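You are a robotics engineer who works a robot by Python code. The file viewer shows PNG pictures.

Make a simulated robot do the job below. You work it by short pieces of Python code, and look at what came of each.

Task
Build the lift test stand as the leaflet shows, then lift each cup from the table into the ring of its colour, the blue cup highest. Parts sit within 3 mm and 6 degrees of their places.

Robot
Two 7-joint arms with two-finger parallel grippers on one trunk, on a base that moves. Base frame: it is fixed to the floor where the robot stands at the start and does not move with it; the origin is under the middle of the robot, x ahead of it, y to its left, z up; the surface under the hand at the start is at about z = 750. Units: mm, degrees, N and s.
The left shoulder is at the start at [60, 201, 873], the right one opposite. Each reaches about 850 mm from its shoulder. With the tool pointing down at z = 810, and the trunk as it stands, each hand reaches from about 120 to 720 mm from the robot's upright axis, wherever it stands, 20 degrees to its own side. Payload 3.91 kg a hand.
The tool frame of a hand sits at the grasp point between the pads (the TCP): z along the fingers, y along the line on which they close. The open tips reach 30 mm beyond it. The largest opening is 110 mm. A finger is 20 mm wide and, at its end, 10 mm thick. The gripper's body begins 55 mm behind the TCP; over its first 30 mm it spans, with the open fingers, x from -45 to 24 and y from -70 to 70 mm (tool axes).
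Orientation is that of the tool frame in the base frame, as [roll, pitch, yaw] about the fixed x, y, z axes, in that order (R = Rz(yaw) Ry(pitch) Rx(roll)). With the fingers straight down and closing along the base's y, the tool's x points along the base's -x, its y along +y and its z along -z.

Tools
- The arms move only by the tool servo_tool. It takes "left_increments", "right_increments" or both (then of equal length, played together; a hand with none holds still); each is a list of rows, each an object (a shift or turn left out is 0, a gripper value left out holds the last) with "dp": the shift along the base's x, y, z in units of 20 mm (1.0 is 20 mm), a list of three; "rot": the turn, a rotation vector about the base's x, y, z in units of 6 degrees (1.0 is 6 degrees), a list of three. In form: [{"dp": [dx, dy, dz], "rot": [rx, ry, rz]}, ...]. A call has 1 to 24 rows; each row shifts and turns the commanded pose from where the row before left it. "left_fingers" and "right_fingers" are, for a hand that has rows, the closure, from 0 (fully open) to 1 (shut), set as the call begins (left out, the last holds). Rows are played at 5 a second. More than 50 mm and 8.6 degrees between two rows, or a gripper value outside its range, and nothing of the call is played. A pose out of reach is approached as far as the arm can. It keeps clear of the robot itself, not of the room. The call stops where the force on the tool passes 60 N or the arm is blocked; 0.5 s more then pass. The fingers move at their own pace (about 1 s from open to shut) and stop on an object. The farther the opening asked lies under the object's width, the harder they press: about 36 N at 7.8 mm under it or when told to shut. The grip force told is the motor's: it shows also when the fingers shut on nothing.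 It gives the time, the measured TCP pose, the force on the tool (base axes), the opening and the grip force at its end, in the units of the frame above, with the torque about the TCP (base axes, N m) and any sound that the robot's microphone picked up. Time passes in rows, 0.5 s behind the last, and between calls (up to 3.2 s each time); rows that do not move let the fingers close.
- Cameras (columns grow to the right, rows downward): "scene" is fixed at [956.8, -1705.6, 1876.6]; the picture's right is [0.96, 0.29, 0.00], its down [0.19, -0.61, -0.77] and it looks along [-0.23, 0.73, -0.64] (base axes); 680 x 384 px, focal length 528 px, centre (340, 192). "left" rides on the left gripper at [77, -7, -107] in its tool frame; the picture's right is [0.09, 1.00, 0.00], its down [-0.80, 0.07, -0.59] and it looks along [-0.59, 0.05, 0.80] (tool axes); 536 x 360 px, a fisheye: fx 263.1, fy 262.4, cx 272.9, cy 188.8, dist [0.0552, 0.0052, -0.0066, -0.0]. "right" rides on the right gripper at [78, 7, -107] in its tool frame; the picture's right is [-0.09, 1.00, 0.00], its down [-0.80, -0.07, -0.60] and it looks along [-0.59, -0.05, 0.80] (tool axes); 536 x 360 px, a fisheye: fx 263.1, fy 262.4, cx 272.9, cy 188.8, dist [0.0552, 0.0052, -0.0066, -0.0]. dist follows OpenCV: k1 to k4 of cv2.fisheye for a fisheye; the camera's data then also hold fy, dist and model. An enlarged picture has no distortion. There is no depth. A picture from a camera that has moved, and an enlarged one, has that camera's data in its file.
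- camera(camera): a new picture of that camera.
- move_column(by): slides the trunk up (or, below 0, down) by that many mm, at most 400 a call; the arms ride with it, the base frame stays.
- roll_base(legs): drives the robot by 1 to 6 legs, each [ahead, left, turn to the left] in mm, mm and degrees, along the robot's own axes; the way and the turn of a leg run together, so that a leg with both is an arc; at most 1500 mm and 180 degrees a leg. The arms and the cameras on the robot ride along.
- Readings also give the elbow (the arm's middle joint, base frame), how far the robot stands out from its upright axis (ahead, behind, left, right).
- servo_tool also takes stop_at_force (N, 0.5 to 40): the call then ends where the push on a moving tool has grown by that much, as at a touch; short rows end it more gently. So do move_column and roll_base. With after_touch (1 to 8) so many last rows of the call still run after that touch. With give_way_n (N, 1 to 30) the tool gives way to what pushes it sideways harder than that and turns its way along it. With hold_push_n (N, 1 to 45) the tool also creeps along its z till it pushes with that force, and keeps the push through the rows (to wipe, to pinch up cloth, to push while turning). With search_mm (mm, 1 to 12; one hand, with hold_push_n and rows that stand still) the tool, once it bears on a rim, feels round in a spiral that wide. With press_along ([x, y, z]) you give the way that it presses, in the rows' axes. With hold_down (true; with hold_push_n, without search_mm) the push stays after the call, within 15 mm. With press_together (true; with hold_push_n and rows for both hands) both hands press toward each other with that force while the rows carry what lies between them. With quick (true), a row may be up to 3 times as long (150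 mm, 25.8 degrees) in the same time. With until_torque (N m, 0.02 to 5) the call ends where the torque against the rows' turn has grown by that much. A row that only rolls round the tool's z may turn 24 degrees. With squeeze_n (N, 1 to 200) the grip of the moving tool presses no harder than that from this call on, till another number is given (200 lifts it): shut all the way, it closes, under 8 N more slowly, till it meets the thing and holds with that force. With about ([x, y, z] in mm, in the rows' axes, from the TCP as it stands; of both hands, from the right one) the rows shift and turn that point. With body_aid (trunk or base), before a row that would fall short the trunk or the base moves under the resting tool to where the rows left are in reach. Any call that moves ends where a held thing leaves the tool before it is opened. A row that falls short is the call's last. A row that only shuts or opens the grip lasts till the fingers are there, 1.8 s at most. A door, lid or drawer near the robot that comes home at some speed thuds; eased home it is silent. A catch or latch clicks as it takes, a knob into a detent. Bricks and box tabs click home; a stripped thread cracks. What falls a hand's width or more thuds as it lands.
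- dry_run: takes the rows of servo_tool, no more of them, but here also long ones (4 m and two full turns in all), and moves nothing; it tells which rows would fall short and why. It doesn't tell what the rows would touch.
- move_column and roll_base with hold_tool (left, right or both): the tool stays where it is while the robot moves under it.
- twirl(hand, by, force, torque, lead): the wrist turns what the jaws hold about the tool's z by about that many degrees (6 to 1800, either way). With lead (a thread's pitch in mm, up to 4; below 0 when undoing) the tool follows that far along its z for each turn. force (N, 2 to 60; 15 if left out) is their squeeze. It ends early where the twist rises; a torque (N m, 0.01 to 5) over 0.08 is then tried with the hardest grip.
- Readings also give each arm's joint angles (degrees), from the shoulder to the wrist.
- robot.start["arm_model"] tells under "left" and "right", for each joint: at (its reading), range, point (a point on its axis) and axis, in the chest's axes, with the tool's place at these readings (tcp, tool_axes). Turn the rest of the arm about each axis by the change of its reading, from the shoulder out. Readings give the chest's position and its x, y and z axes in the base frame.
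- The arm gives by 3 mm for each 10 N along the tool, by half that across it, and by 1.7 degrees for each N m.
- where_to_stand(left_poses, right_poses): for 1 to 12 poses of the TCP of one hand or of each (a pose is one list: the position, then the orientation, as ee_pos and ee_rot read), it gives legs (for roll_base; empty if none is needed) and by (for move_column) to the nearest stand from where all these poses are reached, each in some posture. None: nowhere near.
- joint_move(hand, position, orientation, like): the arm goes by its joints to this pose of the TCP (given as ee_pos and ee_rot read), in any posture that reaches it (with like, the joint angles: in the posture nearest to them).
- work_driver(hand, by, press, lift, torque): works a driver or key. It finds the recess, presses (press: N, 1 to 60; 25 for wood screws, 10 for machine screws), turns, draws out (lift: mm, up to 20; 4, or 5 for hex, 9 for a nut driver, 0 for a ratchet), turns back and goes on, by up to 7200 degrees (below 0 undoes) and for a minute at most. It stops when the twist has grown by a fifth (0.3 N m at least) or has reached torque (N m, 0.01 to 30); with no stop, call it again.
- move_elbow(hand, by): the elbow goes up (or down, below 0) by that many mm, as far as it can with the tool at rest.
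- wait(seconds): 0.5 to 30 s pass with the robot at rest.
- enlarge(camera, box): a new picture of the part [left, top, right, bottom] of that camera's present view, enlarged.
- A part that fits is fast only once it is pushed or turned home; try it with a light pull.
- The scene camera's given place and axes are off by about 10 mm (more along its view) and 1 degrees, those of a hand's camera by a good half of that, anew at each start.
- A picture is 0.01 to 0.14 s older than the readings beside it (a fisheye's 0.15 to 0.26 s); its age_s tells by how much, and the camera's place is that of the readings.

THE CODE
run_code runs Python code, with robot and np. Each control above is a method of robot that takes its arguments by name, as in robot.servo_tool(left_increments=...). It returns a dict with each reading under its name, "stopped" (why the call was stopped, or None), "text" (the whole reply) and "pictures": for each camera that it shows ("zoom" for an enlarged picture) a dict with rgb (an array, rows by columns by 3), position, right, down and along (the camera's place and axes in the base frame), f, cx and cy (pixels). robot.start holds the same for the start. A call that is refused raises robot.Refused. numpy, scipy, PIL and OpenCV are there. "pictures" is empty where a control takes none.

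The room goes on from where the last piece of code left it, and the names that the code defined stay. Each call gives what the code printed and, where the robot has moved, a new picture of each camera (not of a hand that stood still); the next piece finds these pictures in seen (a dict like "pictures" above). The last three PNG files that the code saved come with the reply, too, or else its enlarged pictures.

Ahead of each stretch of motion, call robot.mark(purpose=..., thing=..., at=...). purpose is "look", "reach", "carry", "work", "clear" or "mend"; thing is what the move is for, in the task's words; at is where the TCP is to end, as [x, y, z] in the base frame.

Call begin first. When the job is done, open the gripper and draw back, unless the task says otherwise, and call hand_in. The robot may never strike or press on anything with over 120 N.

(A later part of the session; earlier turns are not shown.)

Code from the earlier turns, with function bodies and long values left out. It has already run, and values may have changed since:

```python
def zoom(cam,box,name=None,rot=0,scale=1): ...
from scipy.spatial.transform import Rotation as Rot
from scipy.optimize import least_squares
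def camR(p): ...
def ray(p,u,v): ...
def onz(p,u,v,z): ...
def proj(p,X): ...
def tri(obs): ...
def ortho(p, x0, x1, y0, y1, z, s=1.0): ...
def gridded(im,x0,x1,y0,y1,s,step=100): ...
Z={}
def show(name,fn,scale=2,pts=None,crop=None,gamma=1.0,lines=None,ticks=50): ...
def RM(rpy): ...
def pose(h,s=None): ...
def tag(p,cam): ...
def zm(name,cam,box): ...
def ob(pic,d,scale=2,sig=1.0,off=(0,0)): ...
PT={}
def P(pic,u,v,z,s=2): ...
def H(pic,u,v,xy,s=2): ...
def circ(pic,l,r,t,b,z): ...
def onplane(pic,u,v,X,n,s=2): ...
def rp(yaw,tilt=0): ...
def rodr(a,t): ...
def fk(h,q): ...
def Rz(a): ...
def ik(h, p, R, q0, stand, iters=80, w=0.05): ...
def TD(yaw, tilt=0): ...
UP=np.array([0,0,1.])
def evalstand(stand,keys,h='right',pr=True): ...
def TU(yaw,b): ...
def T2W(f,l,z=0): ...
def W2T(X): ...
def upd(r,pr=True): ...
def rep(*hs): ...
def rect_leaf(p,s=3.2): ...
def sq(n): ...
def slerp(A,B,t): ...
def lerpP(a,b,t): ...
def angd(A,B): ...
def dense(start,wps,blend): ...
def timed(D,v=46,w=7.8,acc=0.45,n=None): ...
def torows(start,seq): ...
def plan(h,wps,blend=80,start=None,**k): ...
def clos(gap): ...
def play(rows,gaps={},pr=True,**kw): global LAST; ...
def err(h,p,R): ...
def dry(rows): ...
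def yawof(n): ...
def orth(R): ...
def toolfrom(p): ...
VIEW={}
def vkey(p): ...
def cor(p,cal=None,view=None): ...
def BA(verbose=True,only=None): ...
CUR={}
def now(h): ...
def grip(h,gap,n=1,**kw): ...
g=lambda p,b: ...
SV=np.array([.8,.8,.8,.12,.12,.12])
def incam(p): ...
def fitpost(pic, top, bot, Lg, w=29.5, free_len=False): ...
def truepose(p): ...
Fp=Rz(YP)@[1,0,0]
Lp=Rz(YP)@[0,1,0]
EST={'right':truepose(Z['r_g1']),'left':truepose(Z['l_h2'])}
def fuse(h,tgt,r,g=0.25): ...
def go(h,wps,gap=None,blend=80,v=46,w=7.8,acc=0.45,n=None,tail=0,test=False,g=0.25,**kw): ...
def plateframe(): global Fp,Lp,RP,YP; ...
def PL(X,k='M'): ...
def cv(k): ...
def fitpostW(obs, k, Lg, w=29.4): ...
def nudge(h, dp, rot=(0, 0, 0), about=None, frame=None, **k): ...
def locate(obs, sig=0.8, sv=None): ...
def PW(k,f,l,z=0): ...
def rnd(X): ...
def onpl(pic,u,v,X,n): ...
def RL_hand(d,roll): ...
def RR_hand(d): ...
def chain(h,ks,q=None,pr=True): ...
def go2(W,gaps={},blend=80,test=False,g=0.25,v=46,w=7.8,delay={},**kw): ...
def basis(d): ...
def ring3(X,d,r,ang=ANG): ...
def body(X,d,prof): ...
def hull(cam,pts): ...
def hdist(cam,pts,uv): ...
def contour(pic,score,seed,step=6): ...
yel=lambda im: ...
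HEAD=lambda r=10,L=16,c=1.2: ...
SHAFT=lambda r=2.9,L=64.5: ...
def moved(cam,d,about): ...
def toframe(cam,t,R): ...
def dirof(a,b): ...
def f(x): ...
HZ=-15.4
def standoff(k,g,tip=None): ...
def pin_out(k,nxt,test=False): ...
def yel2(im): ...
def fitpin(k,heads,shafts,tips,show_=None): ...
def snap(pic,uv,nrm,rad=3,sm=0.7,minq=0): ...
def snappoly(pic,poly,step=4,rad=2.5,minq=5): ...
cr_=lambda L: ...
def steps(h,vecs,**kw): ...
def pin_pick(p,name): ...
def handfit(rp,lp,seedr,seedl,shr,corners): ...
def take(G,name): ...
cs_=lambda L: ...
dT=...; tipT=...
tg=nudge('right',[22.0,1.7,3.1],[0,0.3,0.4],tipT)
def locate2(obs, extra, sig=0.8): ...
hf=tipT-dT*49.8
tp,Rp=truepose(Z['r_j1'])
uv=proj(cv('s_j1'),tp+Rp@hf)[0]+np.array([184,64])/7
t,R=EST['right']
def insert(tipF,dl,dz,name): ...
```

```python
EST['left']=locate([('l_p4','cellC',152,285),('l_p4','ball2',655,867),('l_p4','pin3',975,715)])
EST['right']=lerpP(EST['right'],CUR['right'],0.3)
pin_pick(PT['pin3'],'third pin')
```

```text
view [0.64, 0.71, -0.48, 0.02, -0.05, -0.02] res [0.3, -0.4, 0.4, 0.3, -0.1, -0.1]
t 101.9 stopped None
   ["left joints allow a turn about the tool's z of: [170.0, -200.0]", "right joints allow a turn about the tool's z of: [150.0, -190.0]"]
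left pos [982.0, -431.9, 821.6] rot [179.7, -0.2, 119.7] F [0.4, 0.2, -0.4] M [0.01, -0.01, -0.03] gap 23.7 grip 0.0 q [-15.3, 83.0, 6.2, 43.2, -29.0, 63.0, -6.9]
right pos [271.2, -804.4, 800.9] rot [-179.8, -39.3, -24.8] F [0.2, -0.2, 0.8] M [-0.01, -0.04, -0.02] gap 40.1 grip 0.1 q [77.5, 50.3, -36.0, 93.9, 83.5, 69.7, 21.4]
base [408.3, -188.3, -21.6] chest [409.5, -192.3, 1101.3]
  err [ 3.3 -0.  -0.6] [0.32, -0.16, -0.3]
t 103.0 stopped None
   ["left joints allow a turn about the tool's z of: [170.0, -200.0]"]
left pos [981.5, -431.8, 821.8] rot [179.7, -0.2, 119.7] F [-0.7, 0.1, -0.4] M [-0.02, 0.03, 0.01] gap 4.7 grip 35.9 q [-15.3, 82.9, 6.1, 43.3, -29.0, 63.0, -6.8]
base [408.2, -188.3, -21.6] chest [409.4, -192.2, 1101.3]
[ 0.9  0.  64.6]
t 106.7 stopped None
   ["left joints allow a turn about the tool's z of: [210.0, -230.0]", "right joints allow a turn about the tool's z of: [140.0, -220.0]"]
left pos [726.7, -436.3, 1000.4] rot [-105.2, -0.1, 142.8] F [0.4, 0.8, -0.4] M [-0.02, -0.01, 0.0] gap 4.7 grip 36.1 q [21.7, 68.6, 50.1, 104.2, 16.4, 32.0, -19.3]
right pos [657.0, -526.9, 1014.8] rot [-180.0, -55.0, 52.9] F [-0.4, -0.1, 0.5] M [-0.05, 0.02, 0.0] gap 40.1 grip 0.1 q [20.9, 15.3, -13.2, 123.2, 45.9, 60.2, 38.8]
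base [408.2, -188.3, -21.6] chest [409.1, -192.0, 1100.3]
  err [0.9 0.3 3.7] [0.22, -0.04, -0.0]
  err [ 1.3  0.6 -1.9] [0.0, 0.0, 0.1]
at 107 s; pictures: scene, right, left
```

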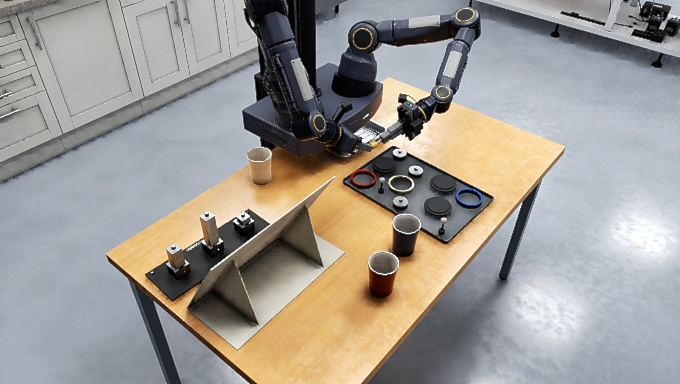

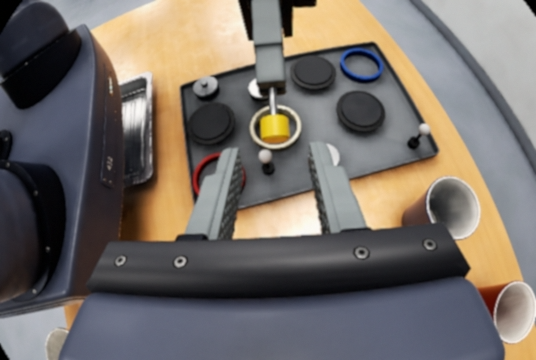

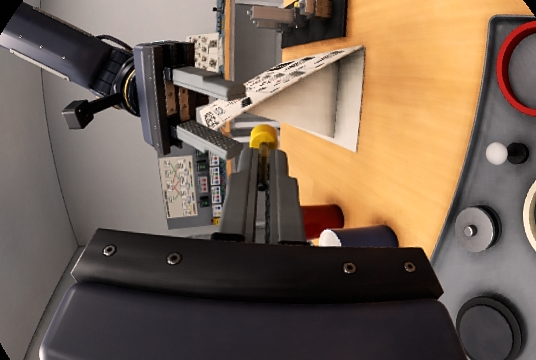

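```python
print(now('left')[0],now('right')[0])
zm('r_o5','right',[222,70,332,180]);show('r_o5','a.png',2,gamma=0.8)
zm('l_o5','left',[205,85,305,185]);show('l_o5','b.png',2,gamma=0.8)
```

```text
[ 727.3 -436.3  999.2] [ 657.4 -526.9 1016.4]
at 107 s; pictures: a.png, b.png
```

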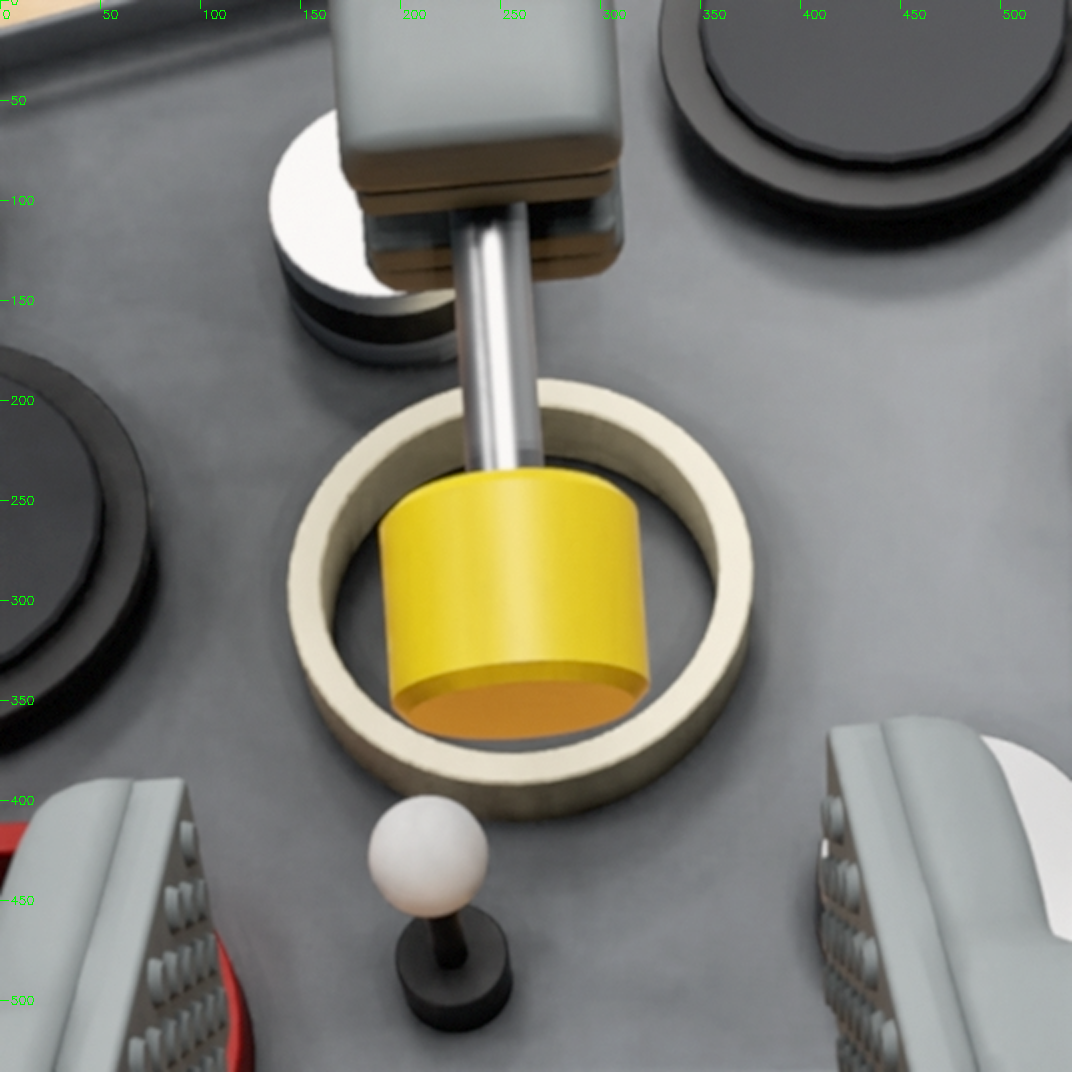

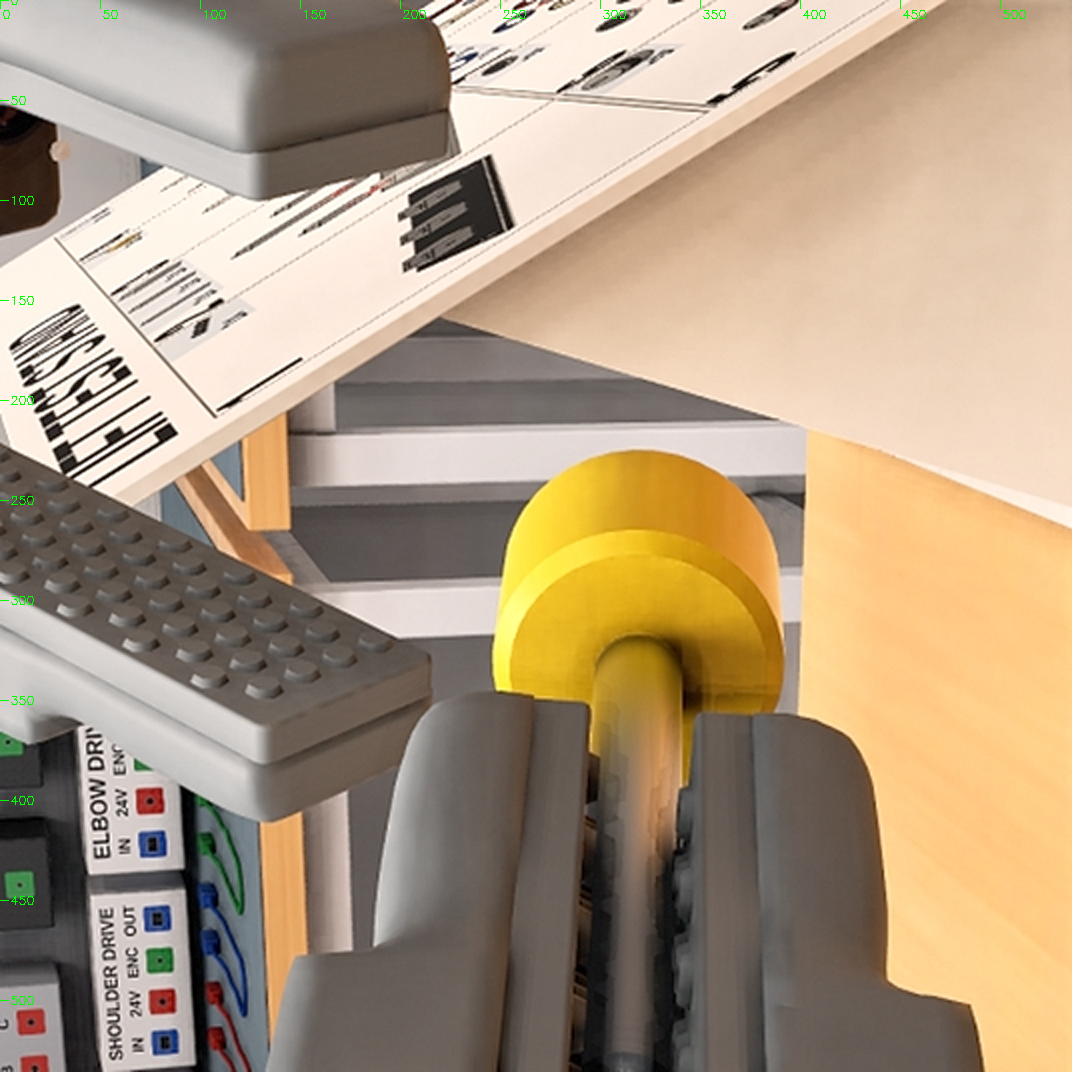

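```python
G=handfit('r_o5','l_o5',(515,600),(640,500),[(455,280),(467,462),(533,280),(545,460)],[(264,729),(432,653)])
take(G,'third pin')
```

```text
[-1.23, 0.21, 58.47, -0.1, 0.31, 1.92, -1.56, 0.37, 0.0, 0.07, 0.01, 9.9, 16.24] [0.8, 0.0, 1.9, 2.5, 0.3, -0.3, 1.1, -0.0, 1.7, -1.4, 0.3, 0.0, 0.4, 0.1, -0.7, 0.5, -0.0, 0.6] cost 62.5
G in right tool [ 1.4  0.2 60.7]
t 108.1 stopped None
   ["right joints allow a turn about the tool's z of: [140.0, -320.0]"]
right pos [675.0, -503.3, 997.6] rot [180.0, -55.1, 52.8] F [-0.7, -0.1, 0.4] M [-0.04, 0.0, -0.02] gap 40.1 grip 0.1 q [19.0, 19.2, -10.8, 125.3, 51.0, 54.3, 35.9]
base [408.2, -188.3, -21.6] chest [409.2, -192.0, 1100.2]
  err [0.4 0.  1.2] [0.08, -0.06, -0.02]
t 108.8 stopped None
   ["right joints allow a turn about the tool's z of: [140.0, -320.0]"]
right pos [675.5, -503.0, 997.9] rot [-179.9, -55.1, 52.8] F [-0.8, -0.4, 1.1] M [0.09, -0.06, 0.09] gap 18.5 grip 35.9 q [19.0, 19.2, -10.7, 125.2, 51.0, 54.3, 36.1]
base [408.3, -188.3, -21.6] chest [409.2, -192.0, 1100.2]
left pos [727.0, -436.4, 1000.2] rot [-105.3, -0.1, 142.8] F [-0.4, 0.0, -1.0] M [-0.02, -0.03, -0.04] gap 4.7 grip 35.9 q [21.7, 68.6, 50.0, 104.1, 16.4, 32.0, -19.2]
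base [408.3, -188.3, -21.6] chest [409.2, -192.0, 1100.2]
at 109 s; pictures: scene, right
```

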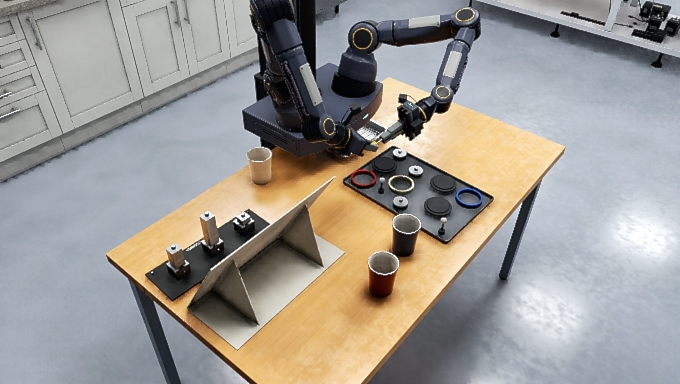

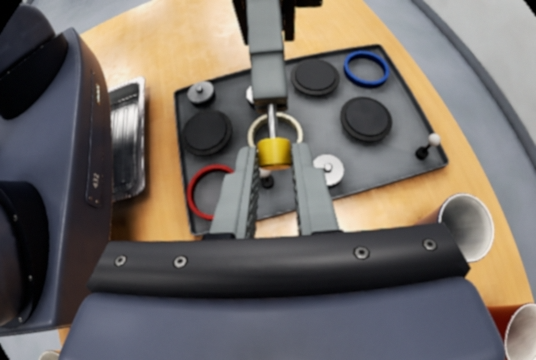

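```python
print(now('left')[0],now('right')[0])
zm('r_o6','right',[222,70,332,180]);show('r_o6','a.png',2,gamma=0.8)
zm('l_o6','left',[205,85,305,185]);show('l_o6','b.png',1.5,gamma=0.8)
```

```text
[ 727.6 -436.3  999. ] [ 676.3 -504.4  997.1]
at 109 s; pictures: a.png, b.png
```

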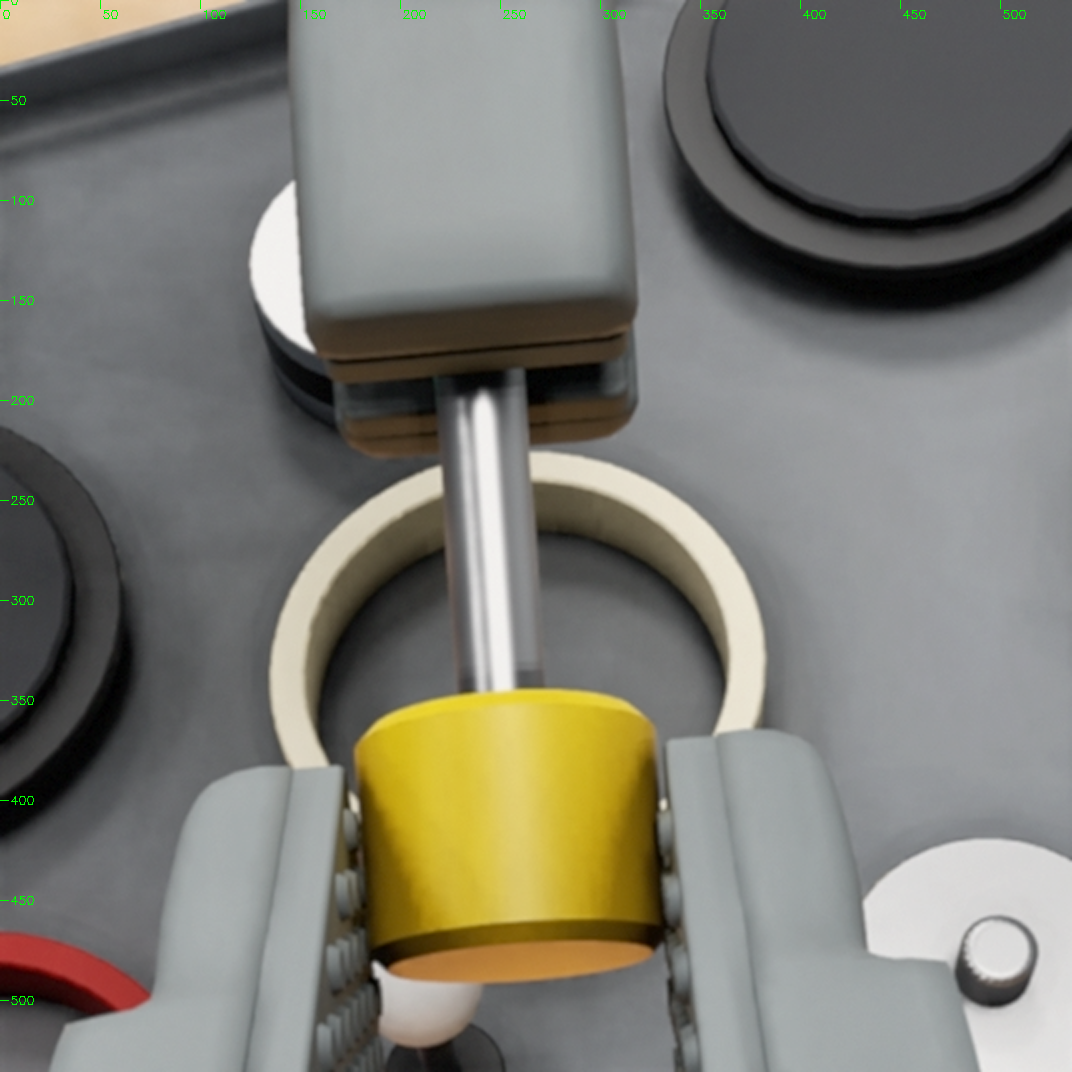

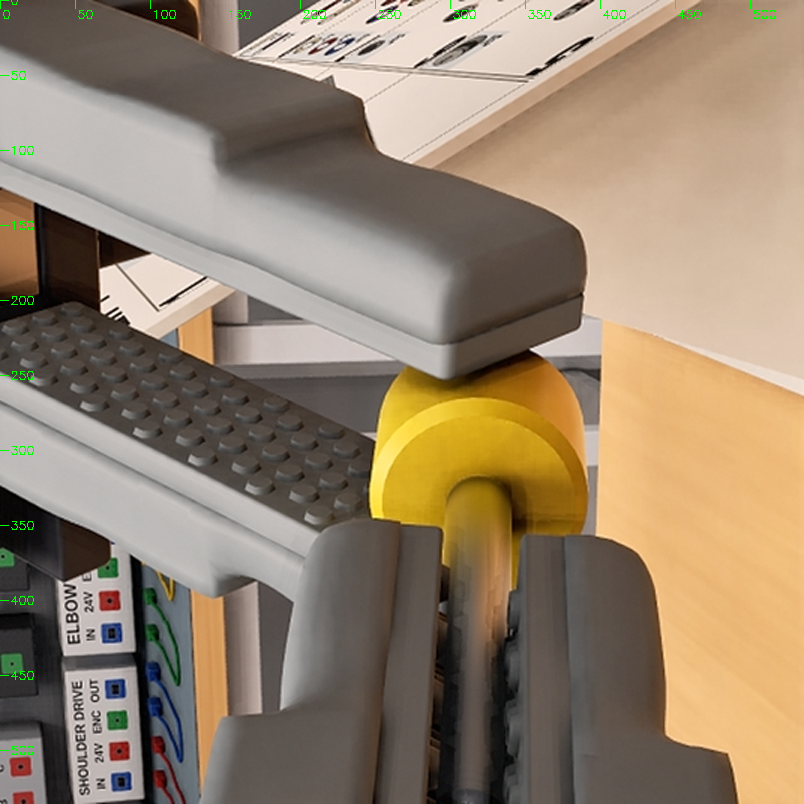

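```python
TIP=np.array([47.8,0,66.3])
EST['right']=lerpP(EST['right'],lerpP(pose('right'),CUR['right'],0.5),0.6)
PARKL=(T2W(800,260,1060),TD(-60))
W=pin_out('L',[PARKL])
W['right'][1]=(T2W(590,-460,965),W['right'][1][1],100)
chain('right',[(str(i),*s) for i,s in enumerate(plan('right',W['right'],start=EST['right'])[1][1::3])])
robot.mark(purpose='clear',thing='third pin',at=rnd(EST['left'][0]))
grip('left',24)
go2(W,test=True)
robot.mark(purpose='carry',thing='third pin',at=rnd(standoff('L',-49)))
go2(W)
```

```text
right 0      err   0.0 margin  30 [ 27.  21. -10. 122.  47.  58.  34.] elbow [ 618. -378. 1380.] wrist [ 761. -409. 1105.]
   right 1      err   0.0 margin  24 [ 46.  13. -21. 128.  44.  63.  25.] elbow [ 564. -383. 1393.] wrist [ 629. -479. 1103.]
   right 2      err   0.0 margin  27 [ 62.  15. -36. 125.  46.  70.  16.] elbow [ 552. -401. 1384.] wrist [ 496. -521. 1101.]
   right 3      err   0.0 margin  33 [ 79.  31. -42. 119.  62.  75.   4.] elbow [ 546. -478. 1316.] wrist [ 385. -524. 1053.]
   right 4      err   0.0 margin  40 [ 87.  49. -38. 112.  83.  74.  -2.] elbow [ 525. -535. 1224.] wrist [ 350. -515.  966.]
t 109.6 stopped None
   ["left joints allow a turn about the tool's z of: [210.0, -230.0]"]
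left pos [726.8, -436.8, 998.7] rot [-104.9, 0.3, 142.8] F [0.6, 0.5, -0.1] M [0.01, 0.01, 0.0] gap 23.9 grip 0.0 q [21.9, 68.8, 50.2, 104.1, 16.3, 32.0, -19.6]
base [408.3, -188.3, -21.6] chest [409.2, -192.0, 1100.2]
15 rows: every row is in reach
t 113.6 stopped None
   ["left joints allow a turn about the tool's z of: [180.0, -200.0]", "right joints allow a turn about the tool's z of: [170.0, -170.0]"]
right pos [251.7, -668.0, 801.0] rot [179.9, -39.8, -25.1] F [0.6, 0.4, -1.0] M [-0.01, -0.03, 0.0] gap 18.5 grip 35.3 q [88.4, 49.4, -35.9, 112.5, 83.2, 72.6, -3.0]
left pos [841.4, -63.2, 1061.2] rot [-180.0, 0.0, 119.9] F [0.0, 0.8, -0.7] M [-0.03, -0.01, 0.0] gap 23.9 grip 0.1 q [34.6, 4.9, 33.2, 115.8, -25.8, 62.0, -27.4]
base [408.2, -188.3, -21.6] chest [408.5, -190.8, 1101.3]
  err [-1.2 -0.6 -0.2] [0.02, 0.21, 0.07]
  err [ 2.5 -1.7  1.2] [-0.0, -0.0, -0.1]
at 114 s; pictures: scene, right, left
```

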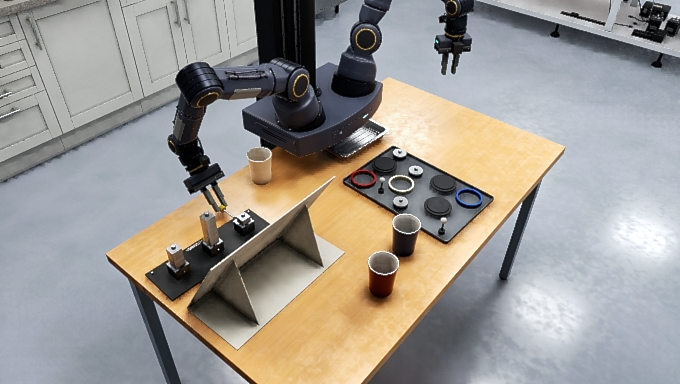

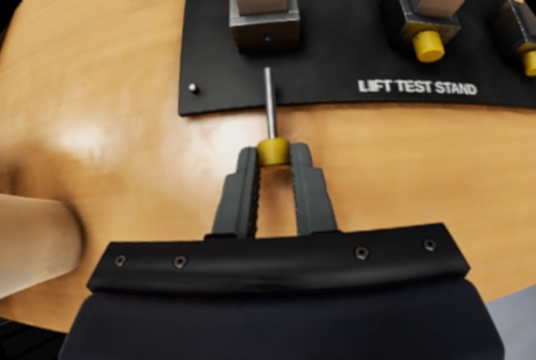

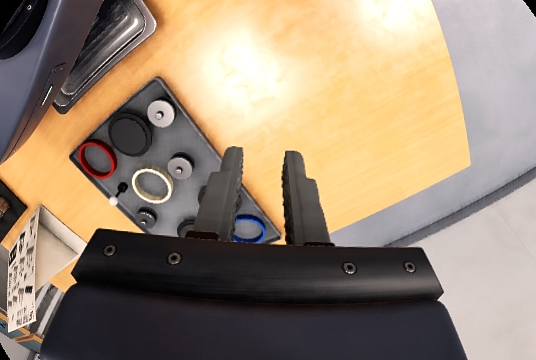

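```python
print(now('right')[0],standoff('L',24))
zm('r_k1','right',[205,25,345,180]);show('r_k1','a.png',2,gamma=0.7)
zm('r_k2','right',[150,20,470,200]);show('r_k2','b.png',2,gamma=0.7)
zm('s_k1','scene',[180,180,294,244]);c=proj(cv('s_k1'),PW('L',-75,0,HZ))[0].round().astype(int);CR=(c[0]-75,c[1]-65,c[0]+75,c[1]+65);print(CR);show('s_k1','c.png',7,crop=CR,gamma=0.7)
```

```text
[ 252.6 -666.9  799.9] [ 252.9 -667.4  801.2]
(np.int64(213), np.int64(133), np.int64(363), np.int64(263))
at 114 s; pictures: a.png, b.png, c.png
```

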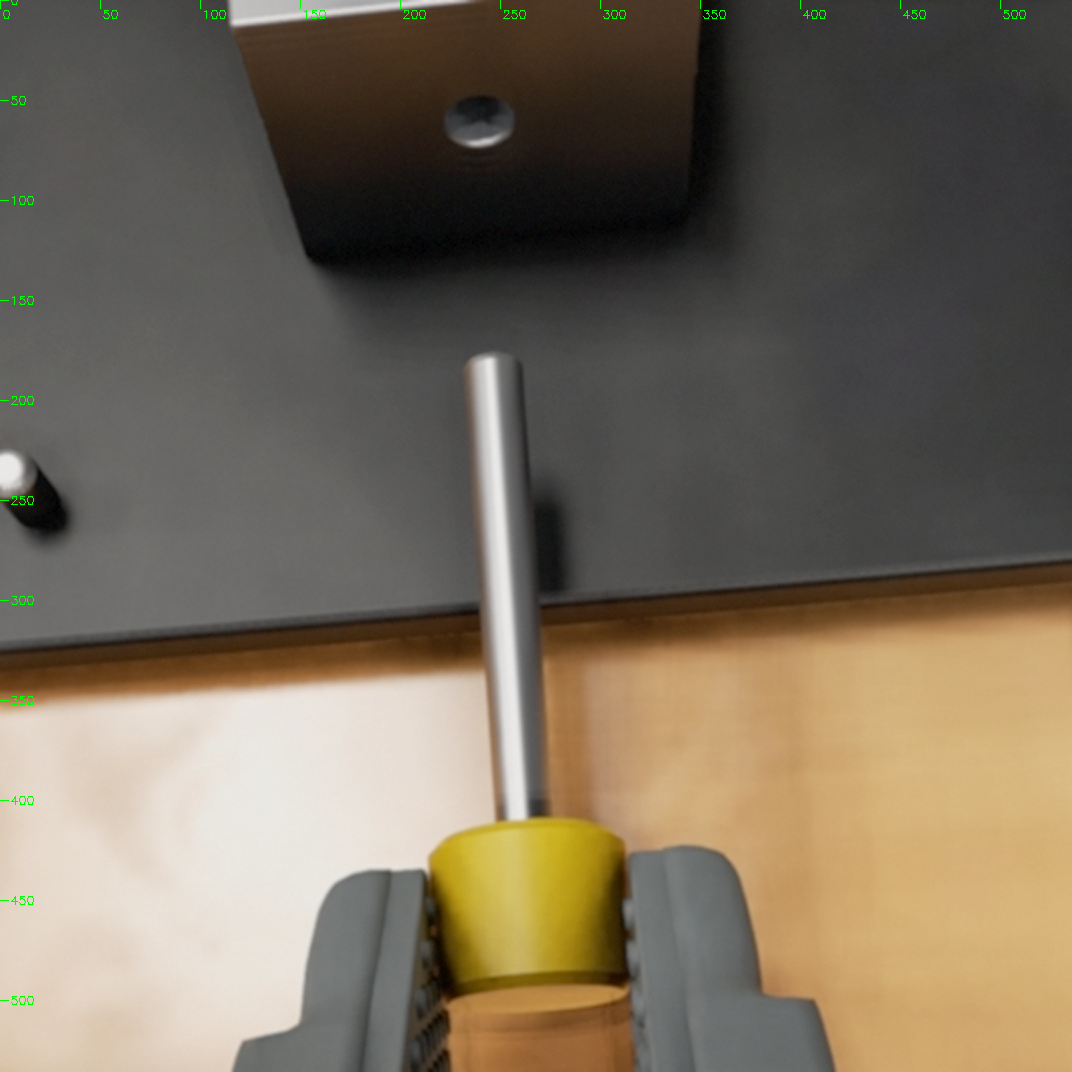

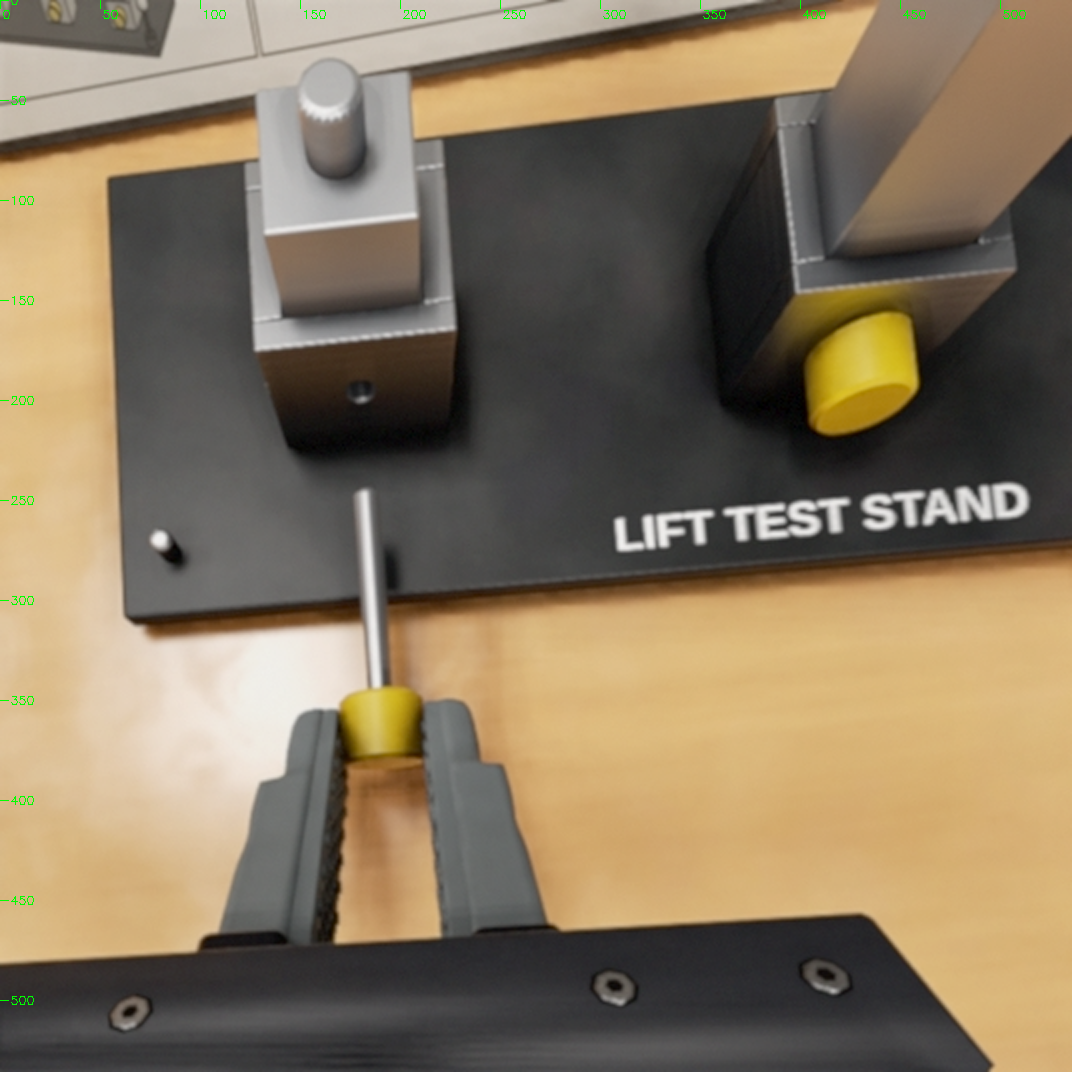

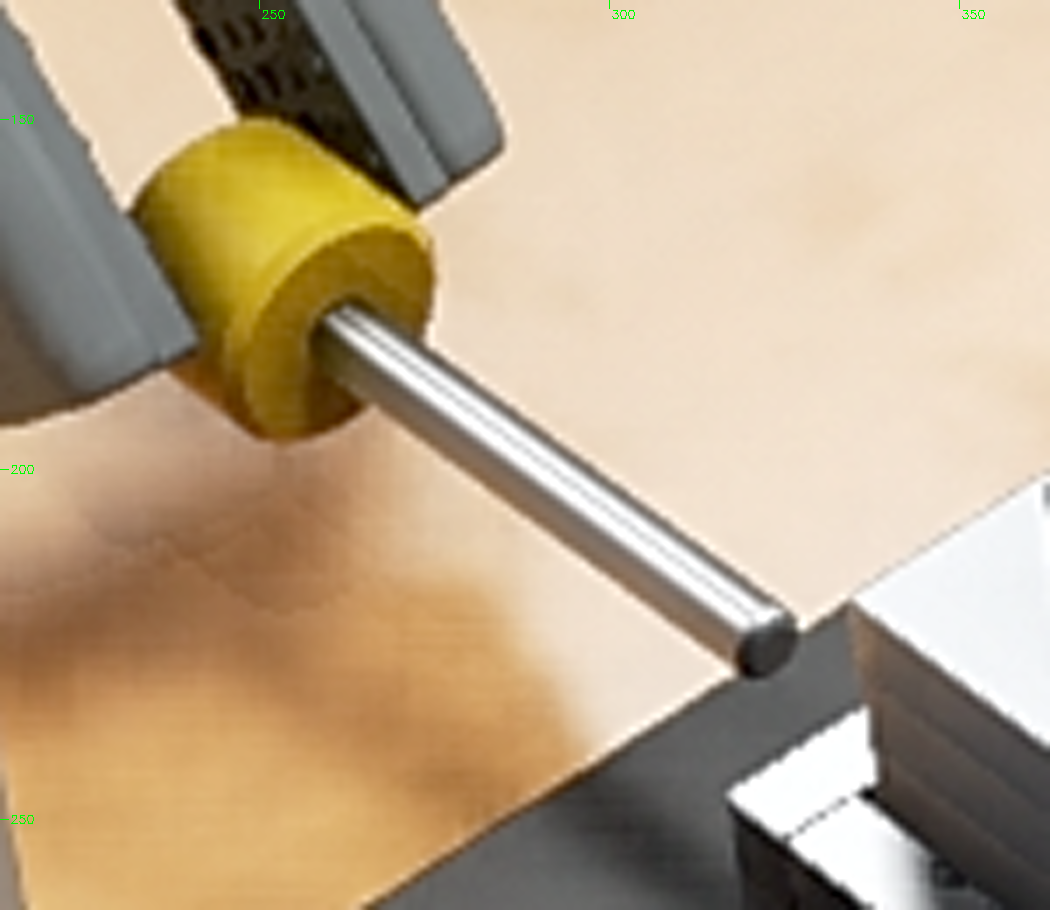

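```python
EST['right']=locate([('r_k2',PW('L',-22,22),255,350),('r_k2',PW('L',-22,-22),458,330),('r_k2',PW('L',22,-22),443,140),('r_k2',PW('L',22,22),244,164),('r_k2','studL',161,539),('r_k2','pfl',124,616),('r_k2',PW('M',-22,22),797,292),('r_k2',PW('M',-22,-22),1016,269),('r_k2',PW('M',22,22),775,99),('r_k1',PW('L',-22,0,-15.7),479,122)])
print('scene check',(proj(cv('s_k1'),PW('L',-22,-22))[0]-CR[:2])*7,'seen (727,795)')
c2=cs_([(133,210),(170,160),(215,128),(250,119),(428,235),(436,280),(426,325),(350,418),(290,441),(250,434)])
s2=cs_([(440,357),(600,475),(770,598),(390,413),(560,540),(725,666)])
c1=np.array([(440,840),(465,827),(570,818),(605,825),(470,1006),(530,1011),(600,1003)])/2
s1=[(493,352),(465,372),(522,372),(495,816),(550,812),(479,590),(538,590)]
x,tipT,dT=fitpin('L',{'r_k1':c1,'s_k1':c2},{'r_k1':s1,'s_k1':s2*2},[('s_k1',*(cs_([(768,649)])[0]*2))],[('r_k1',(150,150,380,536),2.5),('s_k1',CR,7)])
```

```text
view [-0.47, -0.35, -0.18, -0.03, -0.03, -0.0] res [-0.2, 0.5, -1.2, -0.4, -0.5, -0.7, 0.5, -0.6, -0.0, 0.6, 0.8, 1.3, -0.8, 0.8, 0.3, 0.6, -0.1, -0.4, 0.8, -0.6]
scene check [726.1 796.5] seen (727,795)
tip F,L,Z [-46.72, 0.28, -17.2] pitch(down+),yaw [-0.08, 0.19] len,r [65.49, 2.89] sd [0.24, 0.1, 0.4, 0.7, 0.21]
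tip in tool [47.55, -0.21, 66.6] dir [0.767, -0.0, 0.642] rear [-2.66, -0.21, 24.55]
at 114 s; pictures: a.png, b.png
```

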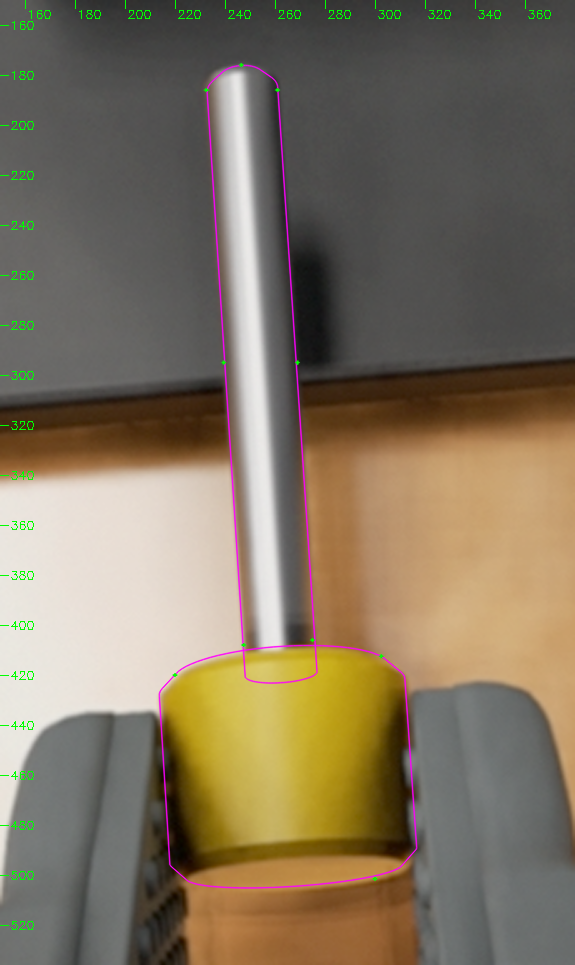

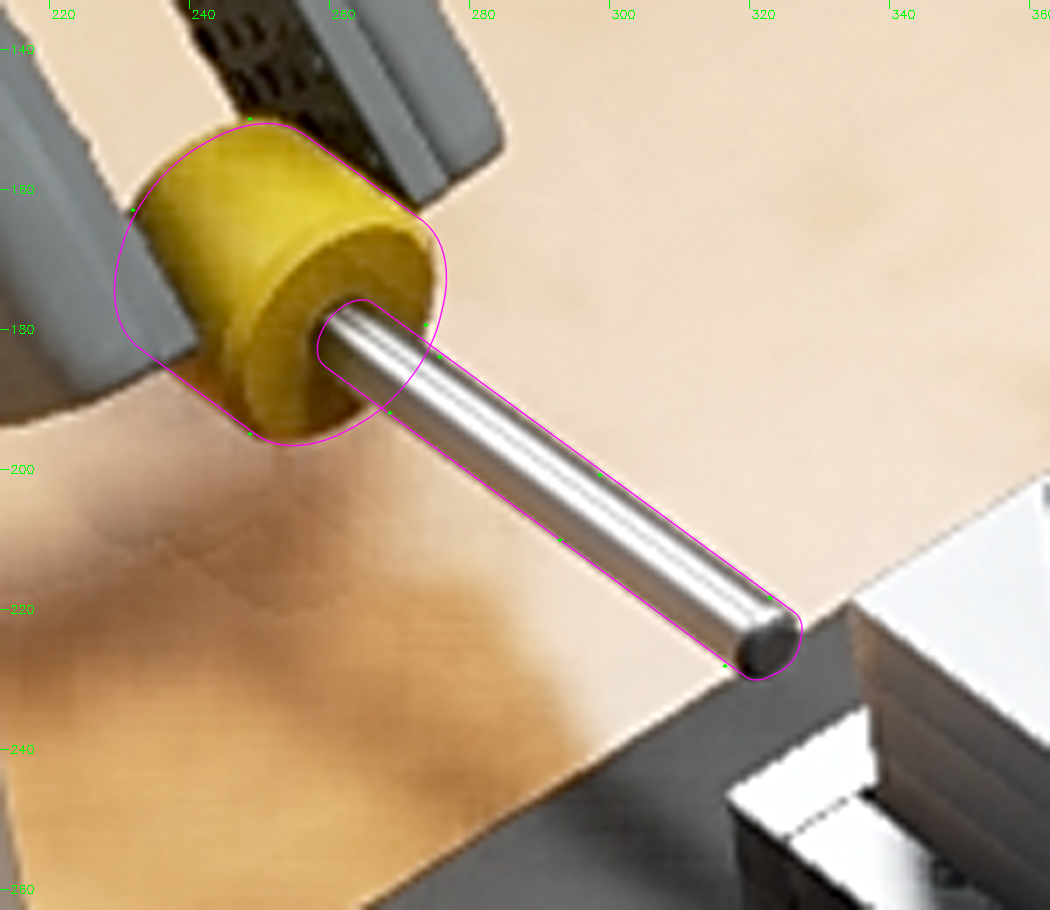

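```python
tg=nudge('right',[21.7,-0.6,1.2],[0,0,-0.15],tipT)
go('right',[tg],v=8,g=0)
```

```text
t 115.1 stopped None
   ["right joints allow a turn about the tool's z of: [170.0, -170.0]"]
right pos [273.0, -677.7, 801.3] rot [-180.0, -39.8, -25.6] F [-1.2, -0.1, 0.7] M [0.0, 0.0, 0.02] gap 18.4 grip 36.1 q [85.5, 48.0, -34.8, 114.4, 85.4, 70.2, -2.0]
base [408.3, -188.3, -21.6] chest [408.6, -190.8, 1101.3]
  err [ 1.4 -0.9  0.4] [0.14, 0.18, -0.41]
at 115 s; pictures: scene, right
```

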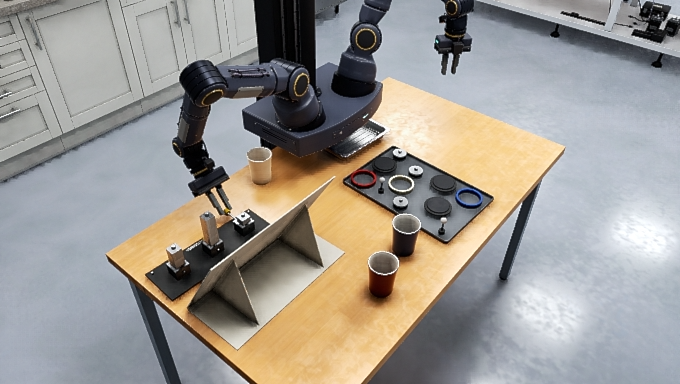

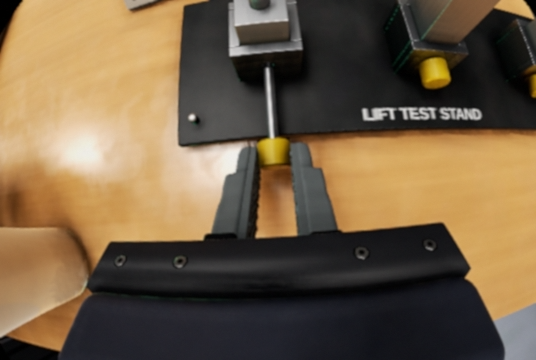

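```python
print(now('right')[0],tg[0])
zm('r_k3','right',[225,25,310,110]);show('r_k3','a.png',2,gamma=0.6)
zm('r_k4','right',[150,20,470,200]);show('r_k4','b.png',2,gamma=0.7)
zm('s_k3','scene',[180,180,294,244]);show('s_k3','c.png',7,crop=CR,gamma=0.7)
```

```text
[ 272.1 -678.   799.9] [ 271.6 -676.8  800.9]
at 115 s; pictures: a.png, b.png, c.png
```

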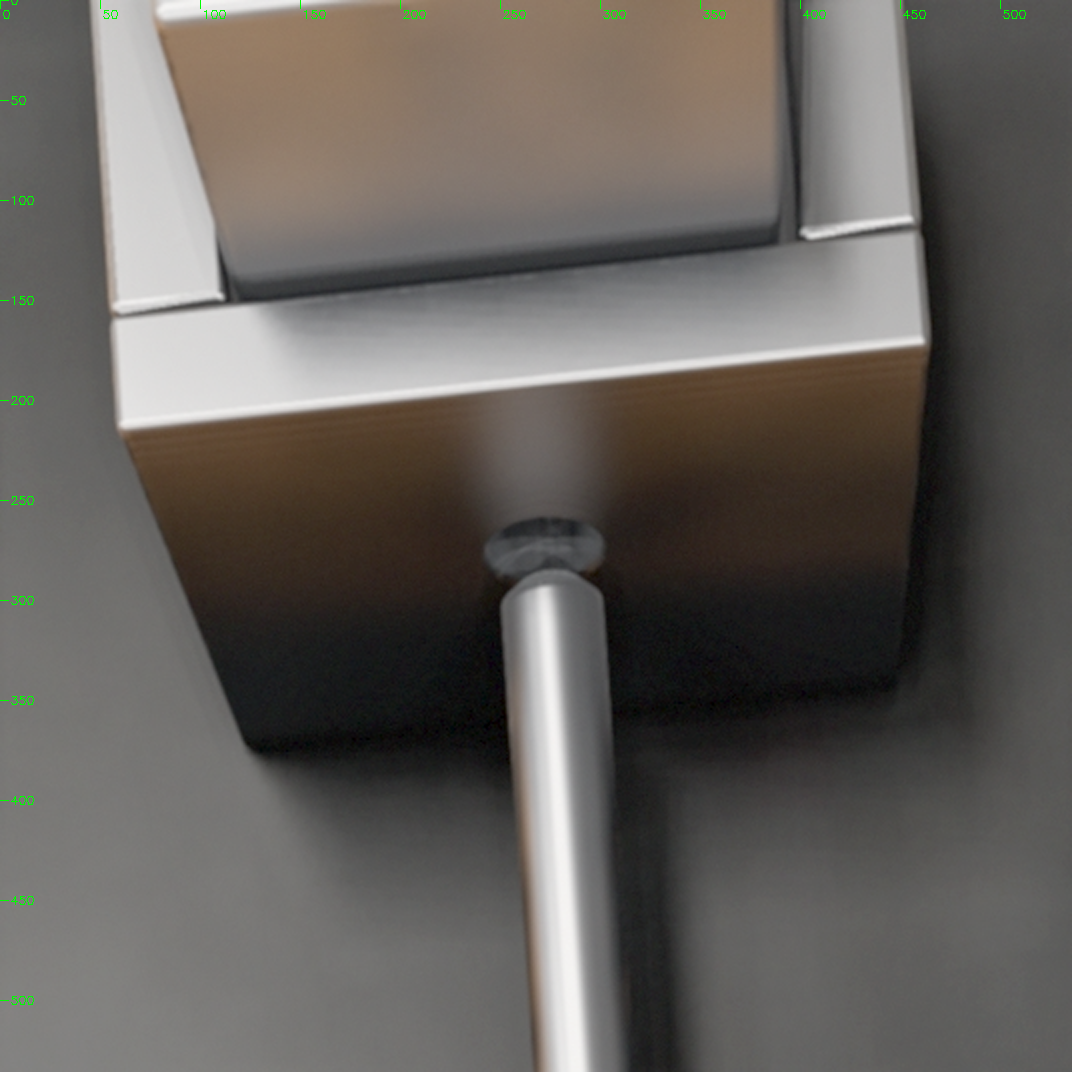

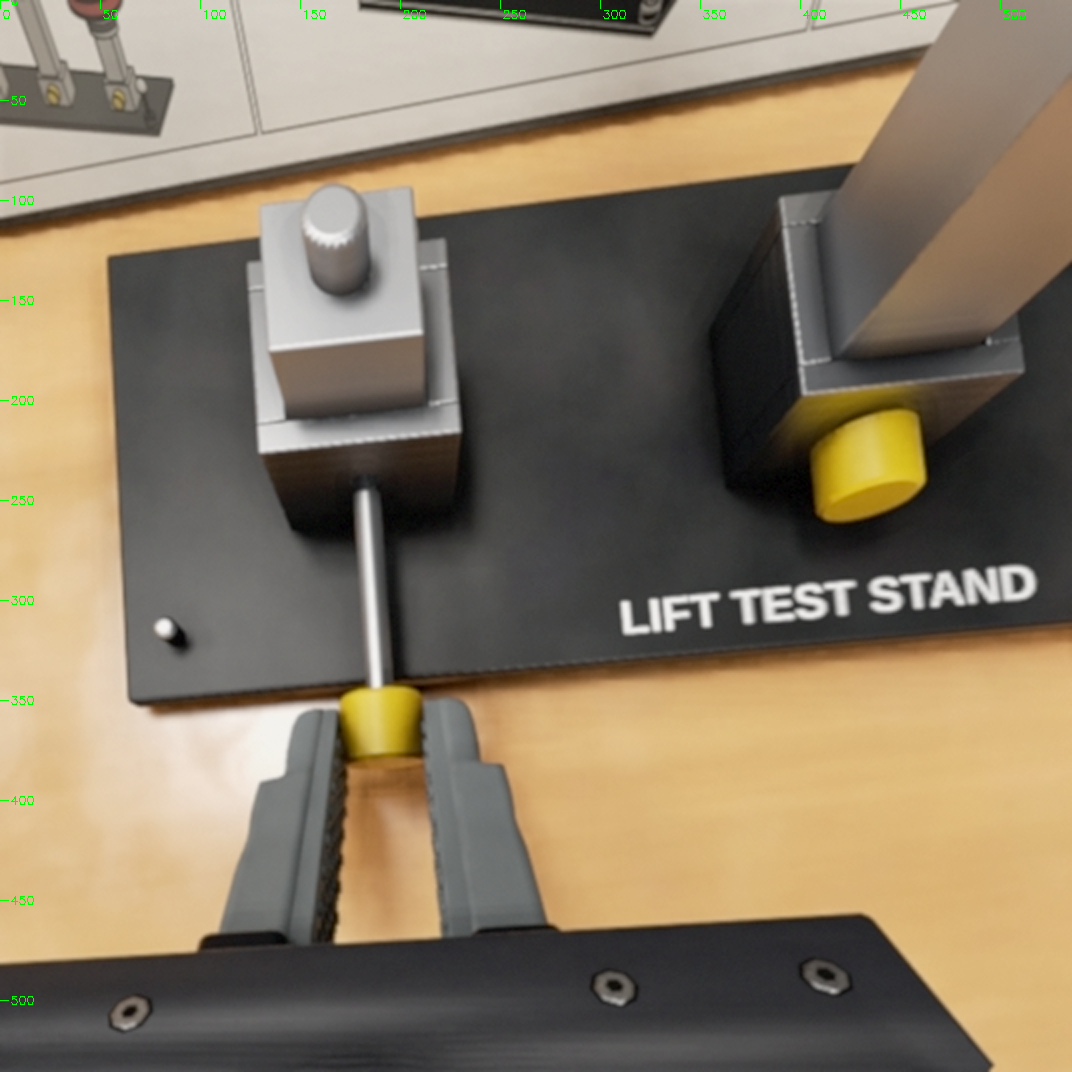

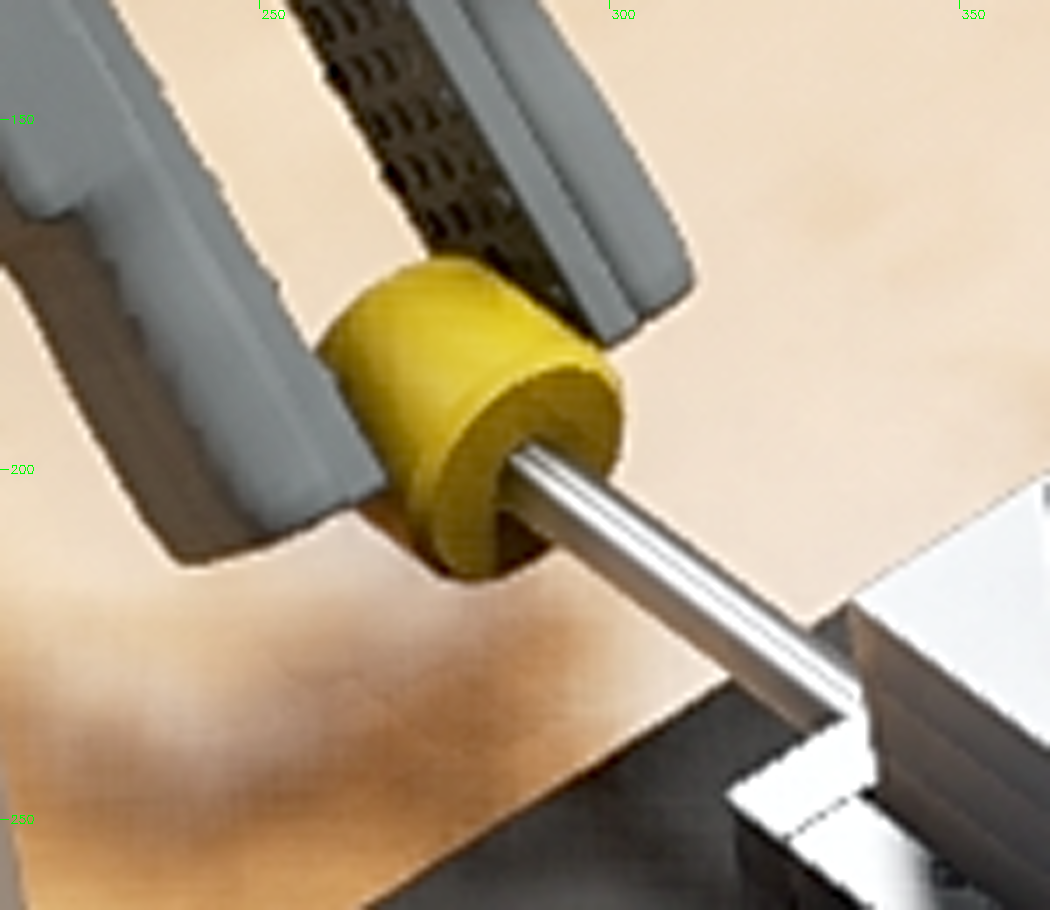

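```python
hf=tipT-dT*49.5;tp,Rp=truepose(Z['r_k1']);uv=proj(cv('s_k1'),tp+Rp@hf)[0]+np.array([188.5,139])/7
EST['right']=locate2([('r_k3',PW('L',-22,22),118,431),('r_k3',PW('L',-22,-22),930,342),('r_k4',PW('L',22,-22),445,238),('r_k4',PW('L',22,22),247,263),('r_k4','studL',163,627),('r_k4','pfl',128,698),('r_k4',PW('M',-22,22),803,395),('r_k4',PW('M',-22,-22),1024,372),('r_k4',PW('M',22,22),779,197)],[('s_k3',hf,*uv,0.4)])
t,R=EST['right'];print('err plate axes',(t-tg[0])@RP,np.round(np.degrees(Rot.from_matrix(R@tg[1].T).as_rotvec())@RP,2).tolist())
tip=PL(t+R@tipT,'L');hole=PL(onpl('r_k3',545,552,PW('L',-22,0),Fp),'L');print('tip',tip.round(2).tolist(),'hole',hole.round(2).tolist(),'tip px',proj(cv('r_k3'),t+R@tipT)*2)
dl=hole[1]-tip[1];dz=(hole[2]-15.6)/2-tip[2];print(dl,dz)
assert abs(dl)<1.5 and abs(dz)<2 and -26<tip[0]<-23.3
insert(tip[0],dl,dz,'third pin')
```

```text
view [0.4, 1.24, 0.58, 0.01, -0.08, 0.06] res [-1.2, -1.0, 0.6, 1.0, 0.0, -0.2, -0.2, -0.8, 0.9, -0.2, 0.6, 2.0, -0.7, -0.0, -0.1, -0.2, 0.2, -0.0, 0.4, -0.7]
err plate axes [ 0.8  0.4 -0.5] [0.05, 0.05, -0.27]
tip [-24.28, -0.25, -16.52] hole [-22.0, -0.06, -15.87] tip px [[551.6 594.5]]
0.18675421557919683 0.7824851202424377
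t 120.1 stopped None
   ["right joints allow a turn about the tool's z of: [170.0, -170.0]"]
right pos [319.9, -698.3, 801.6] rot [179.8, -39.6, -25.5] F [-3.8, -0.6, 1.9] M [-0.04, 0.01, -0.05] gap 18.4 grip 36.5 q [78.9, 45.7, -31.9, 117.7, 90.6, 64.9, -0.5]
base [408.3, -188.3, -21.6] chest [408.5, -190.9, 1101.4]
  moved [52.1  0.7  1.1] of [53.   0.2  0.8]
at 120 s; pictures: scene, right
```

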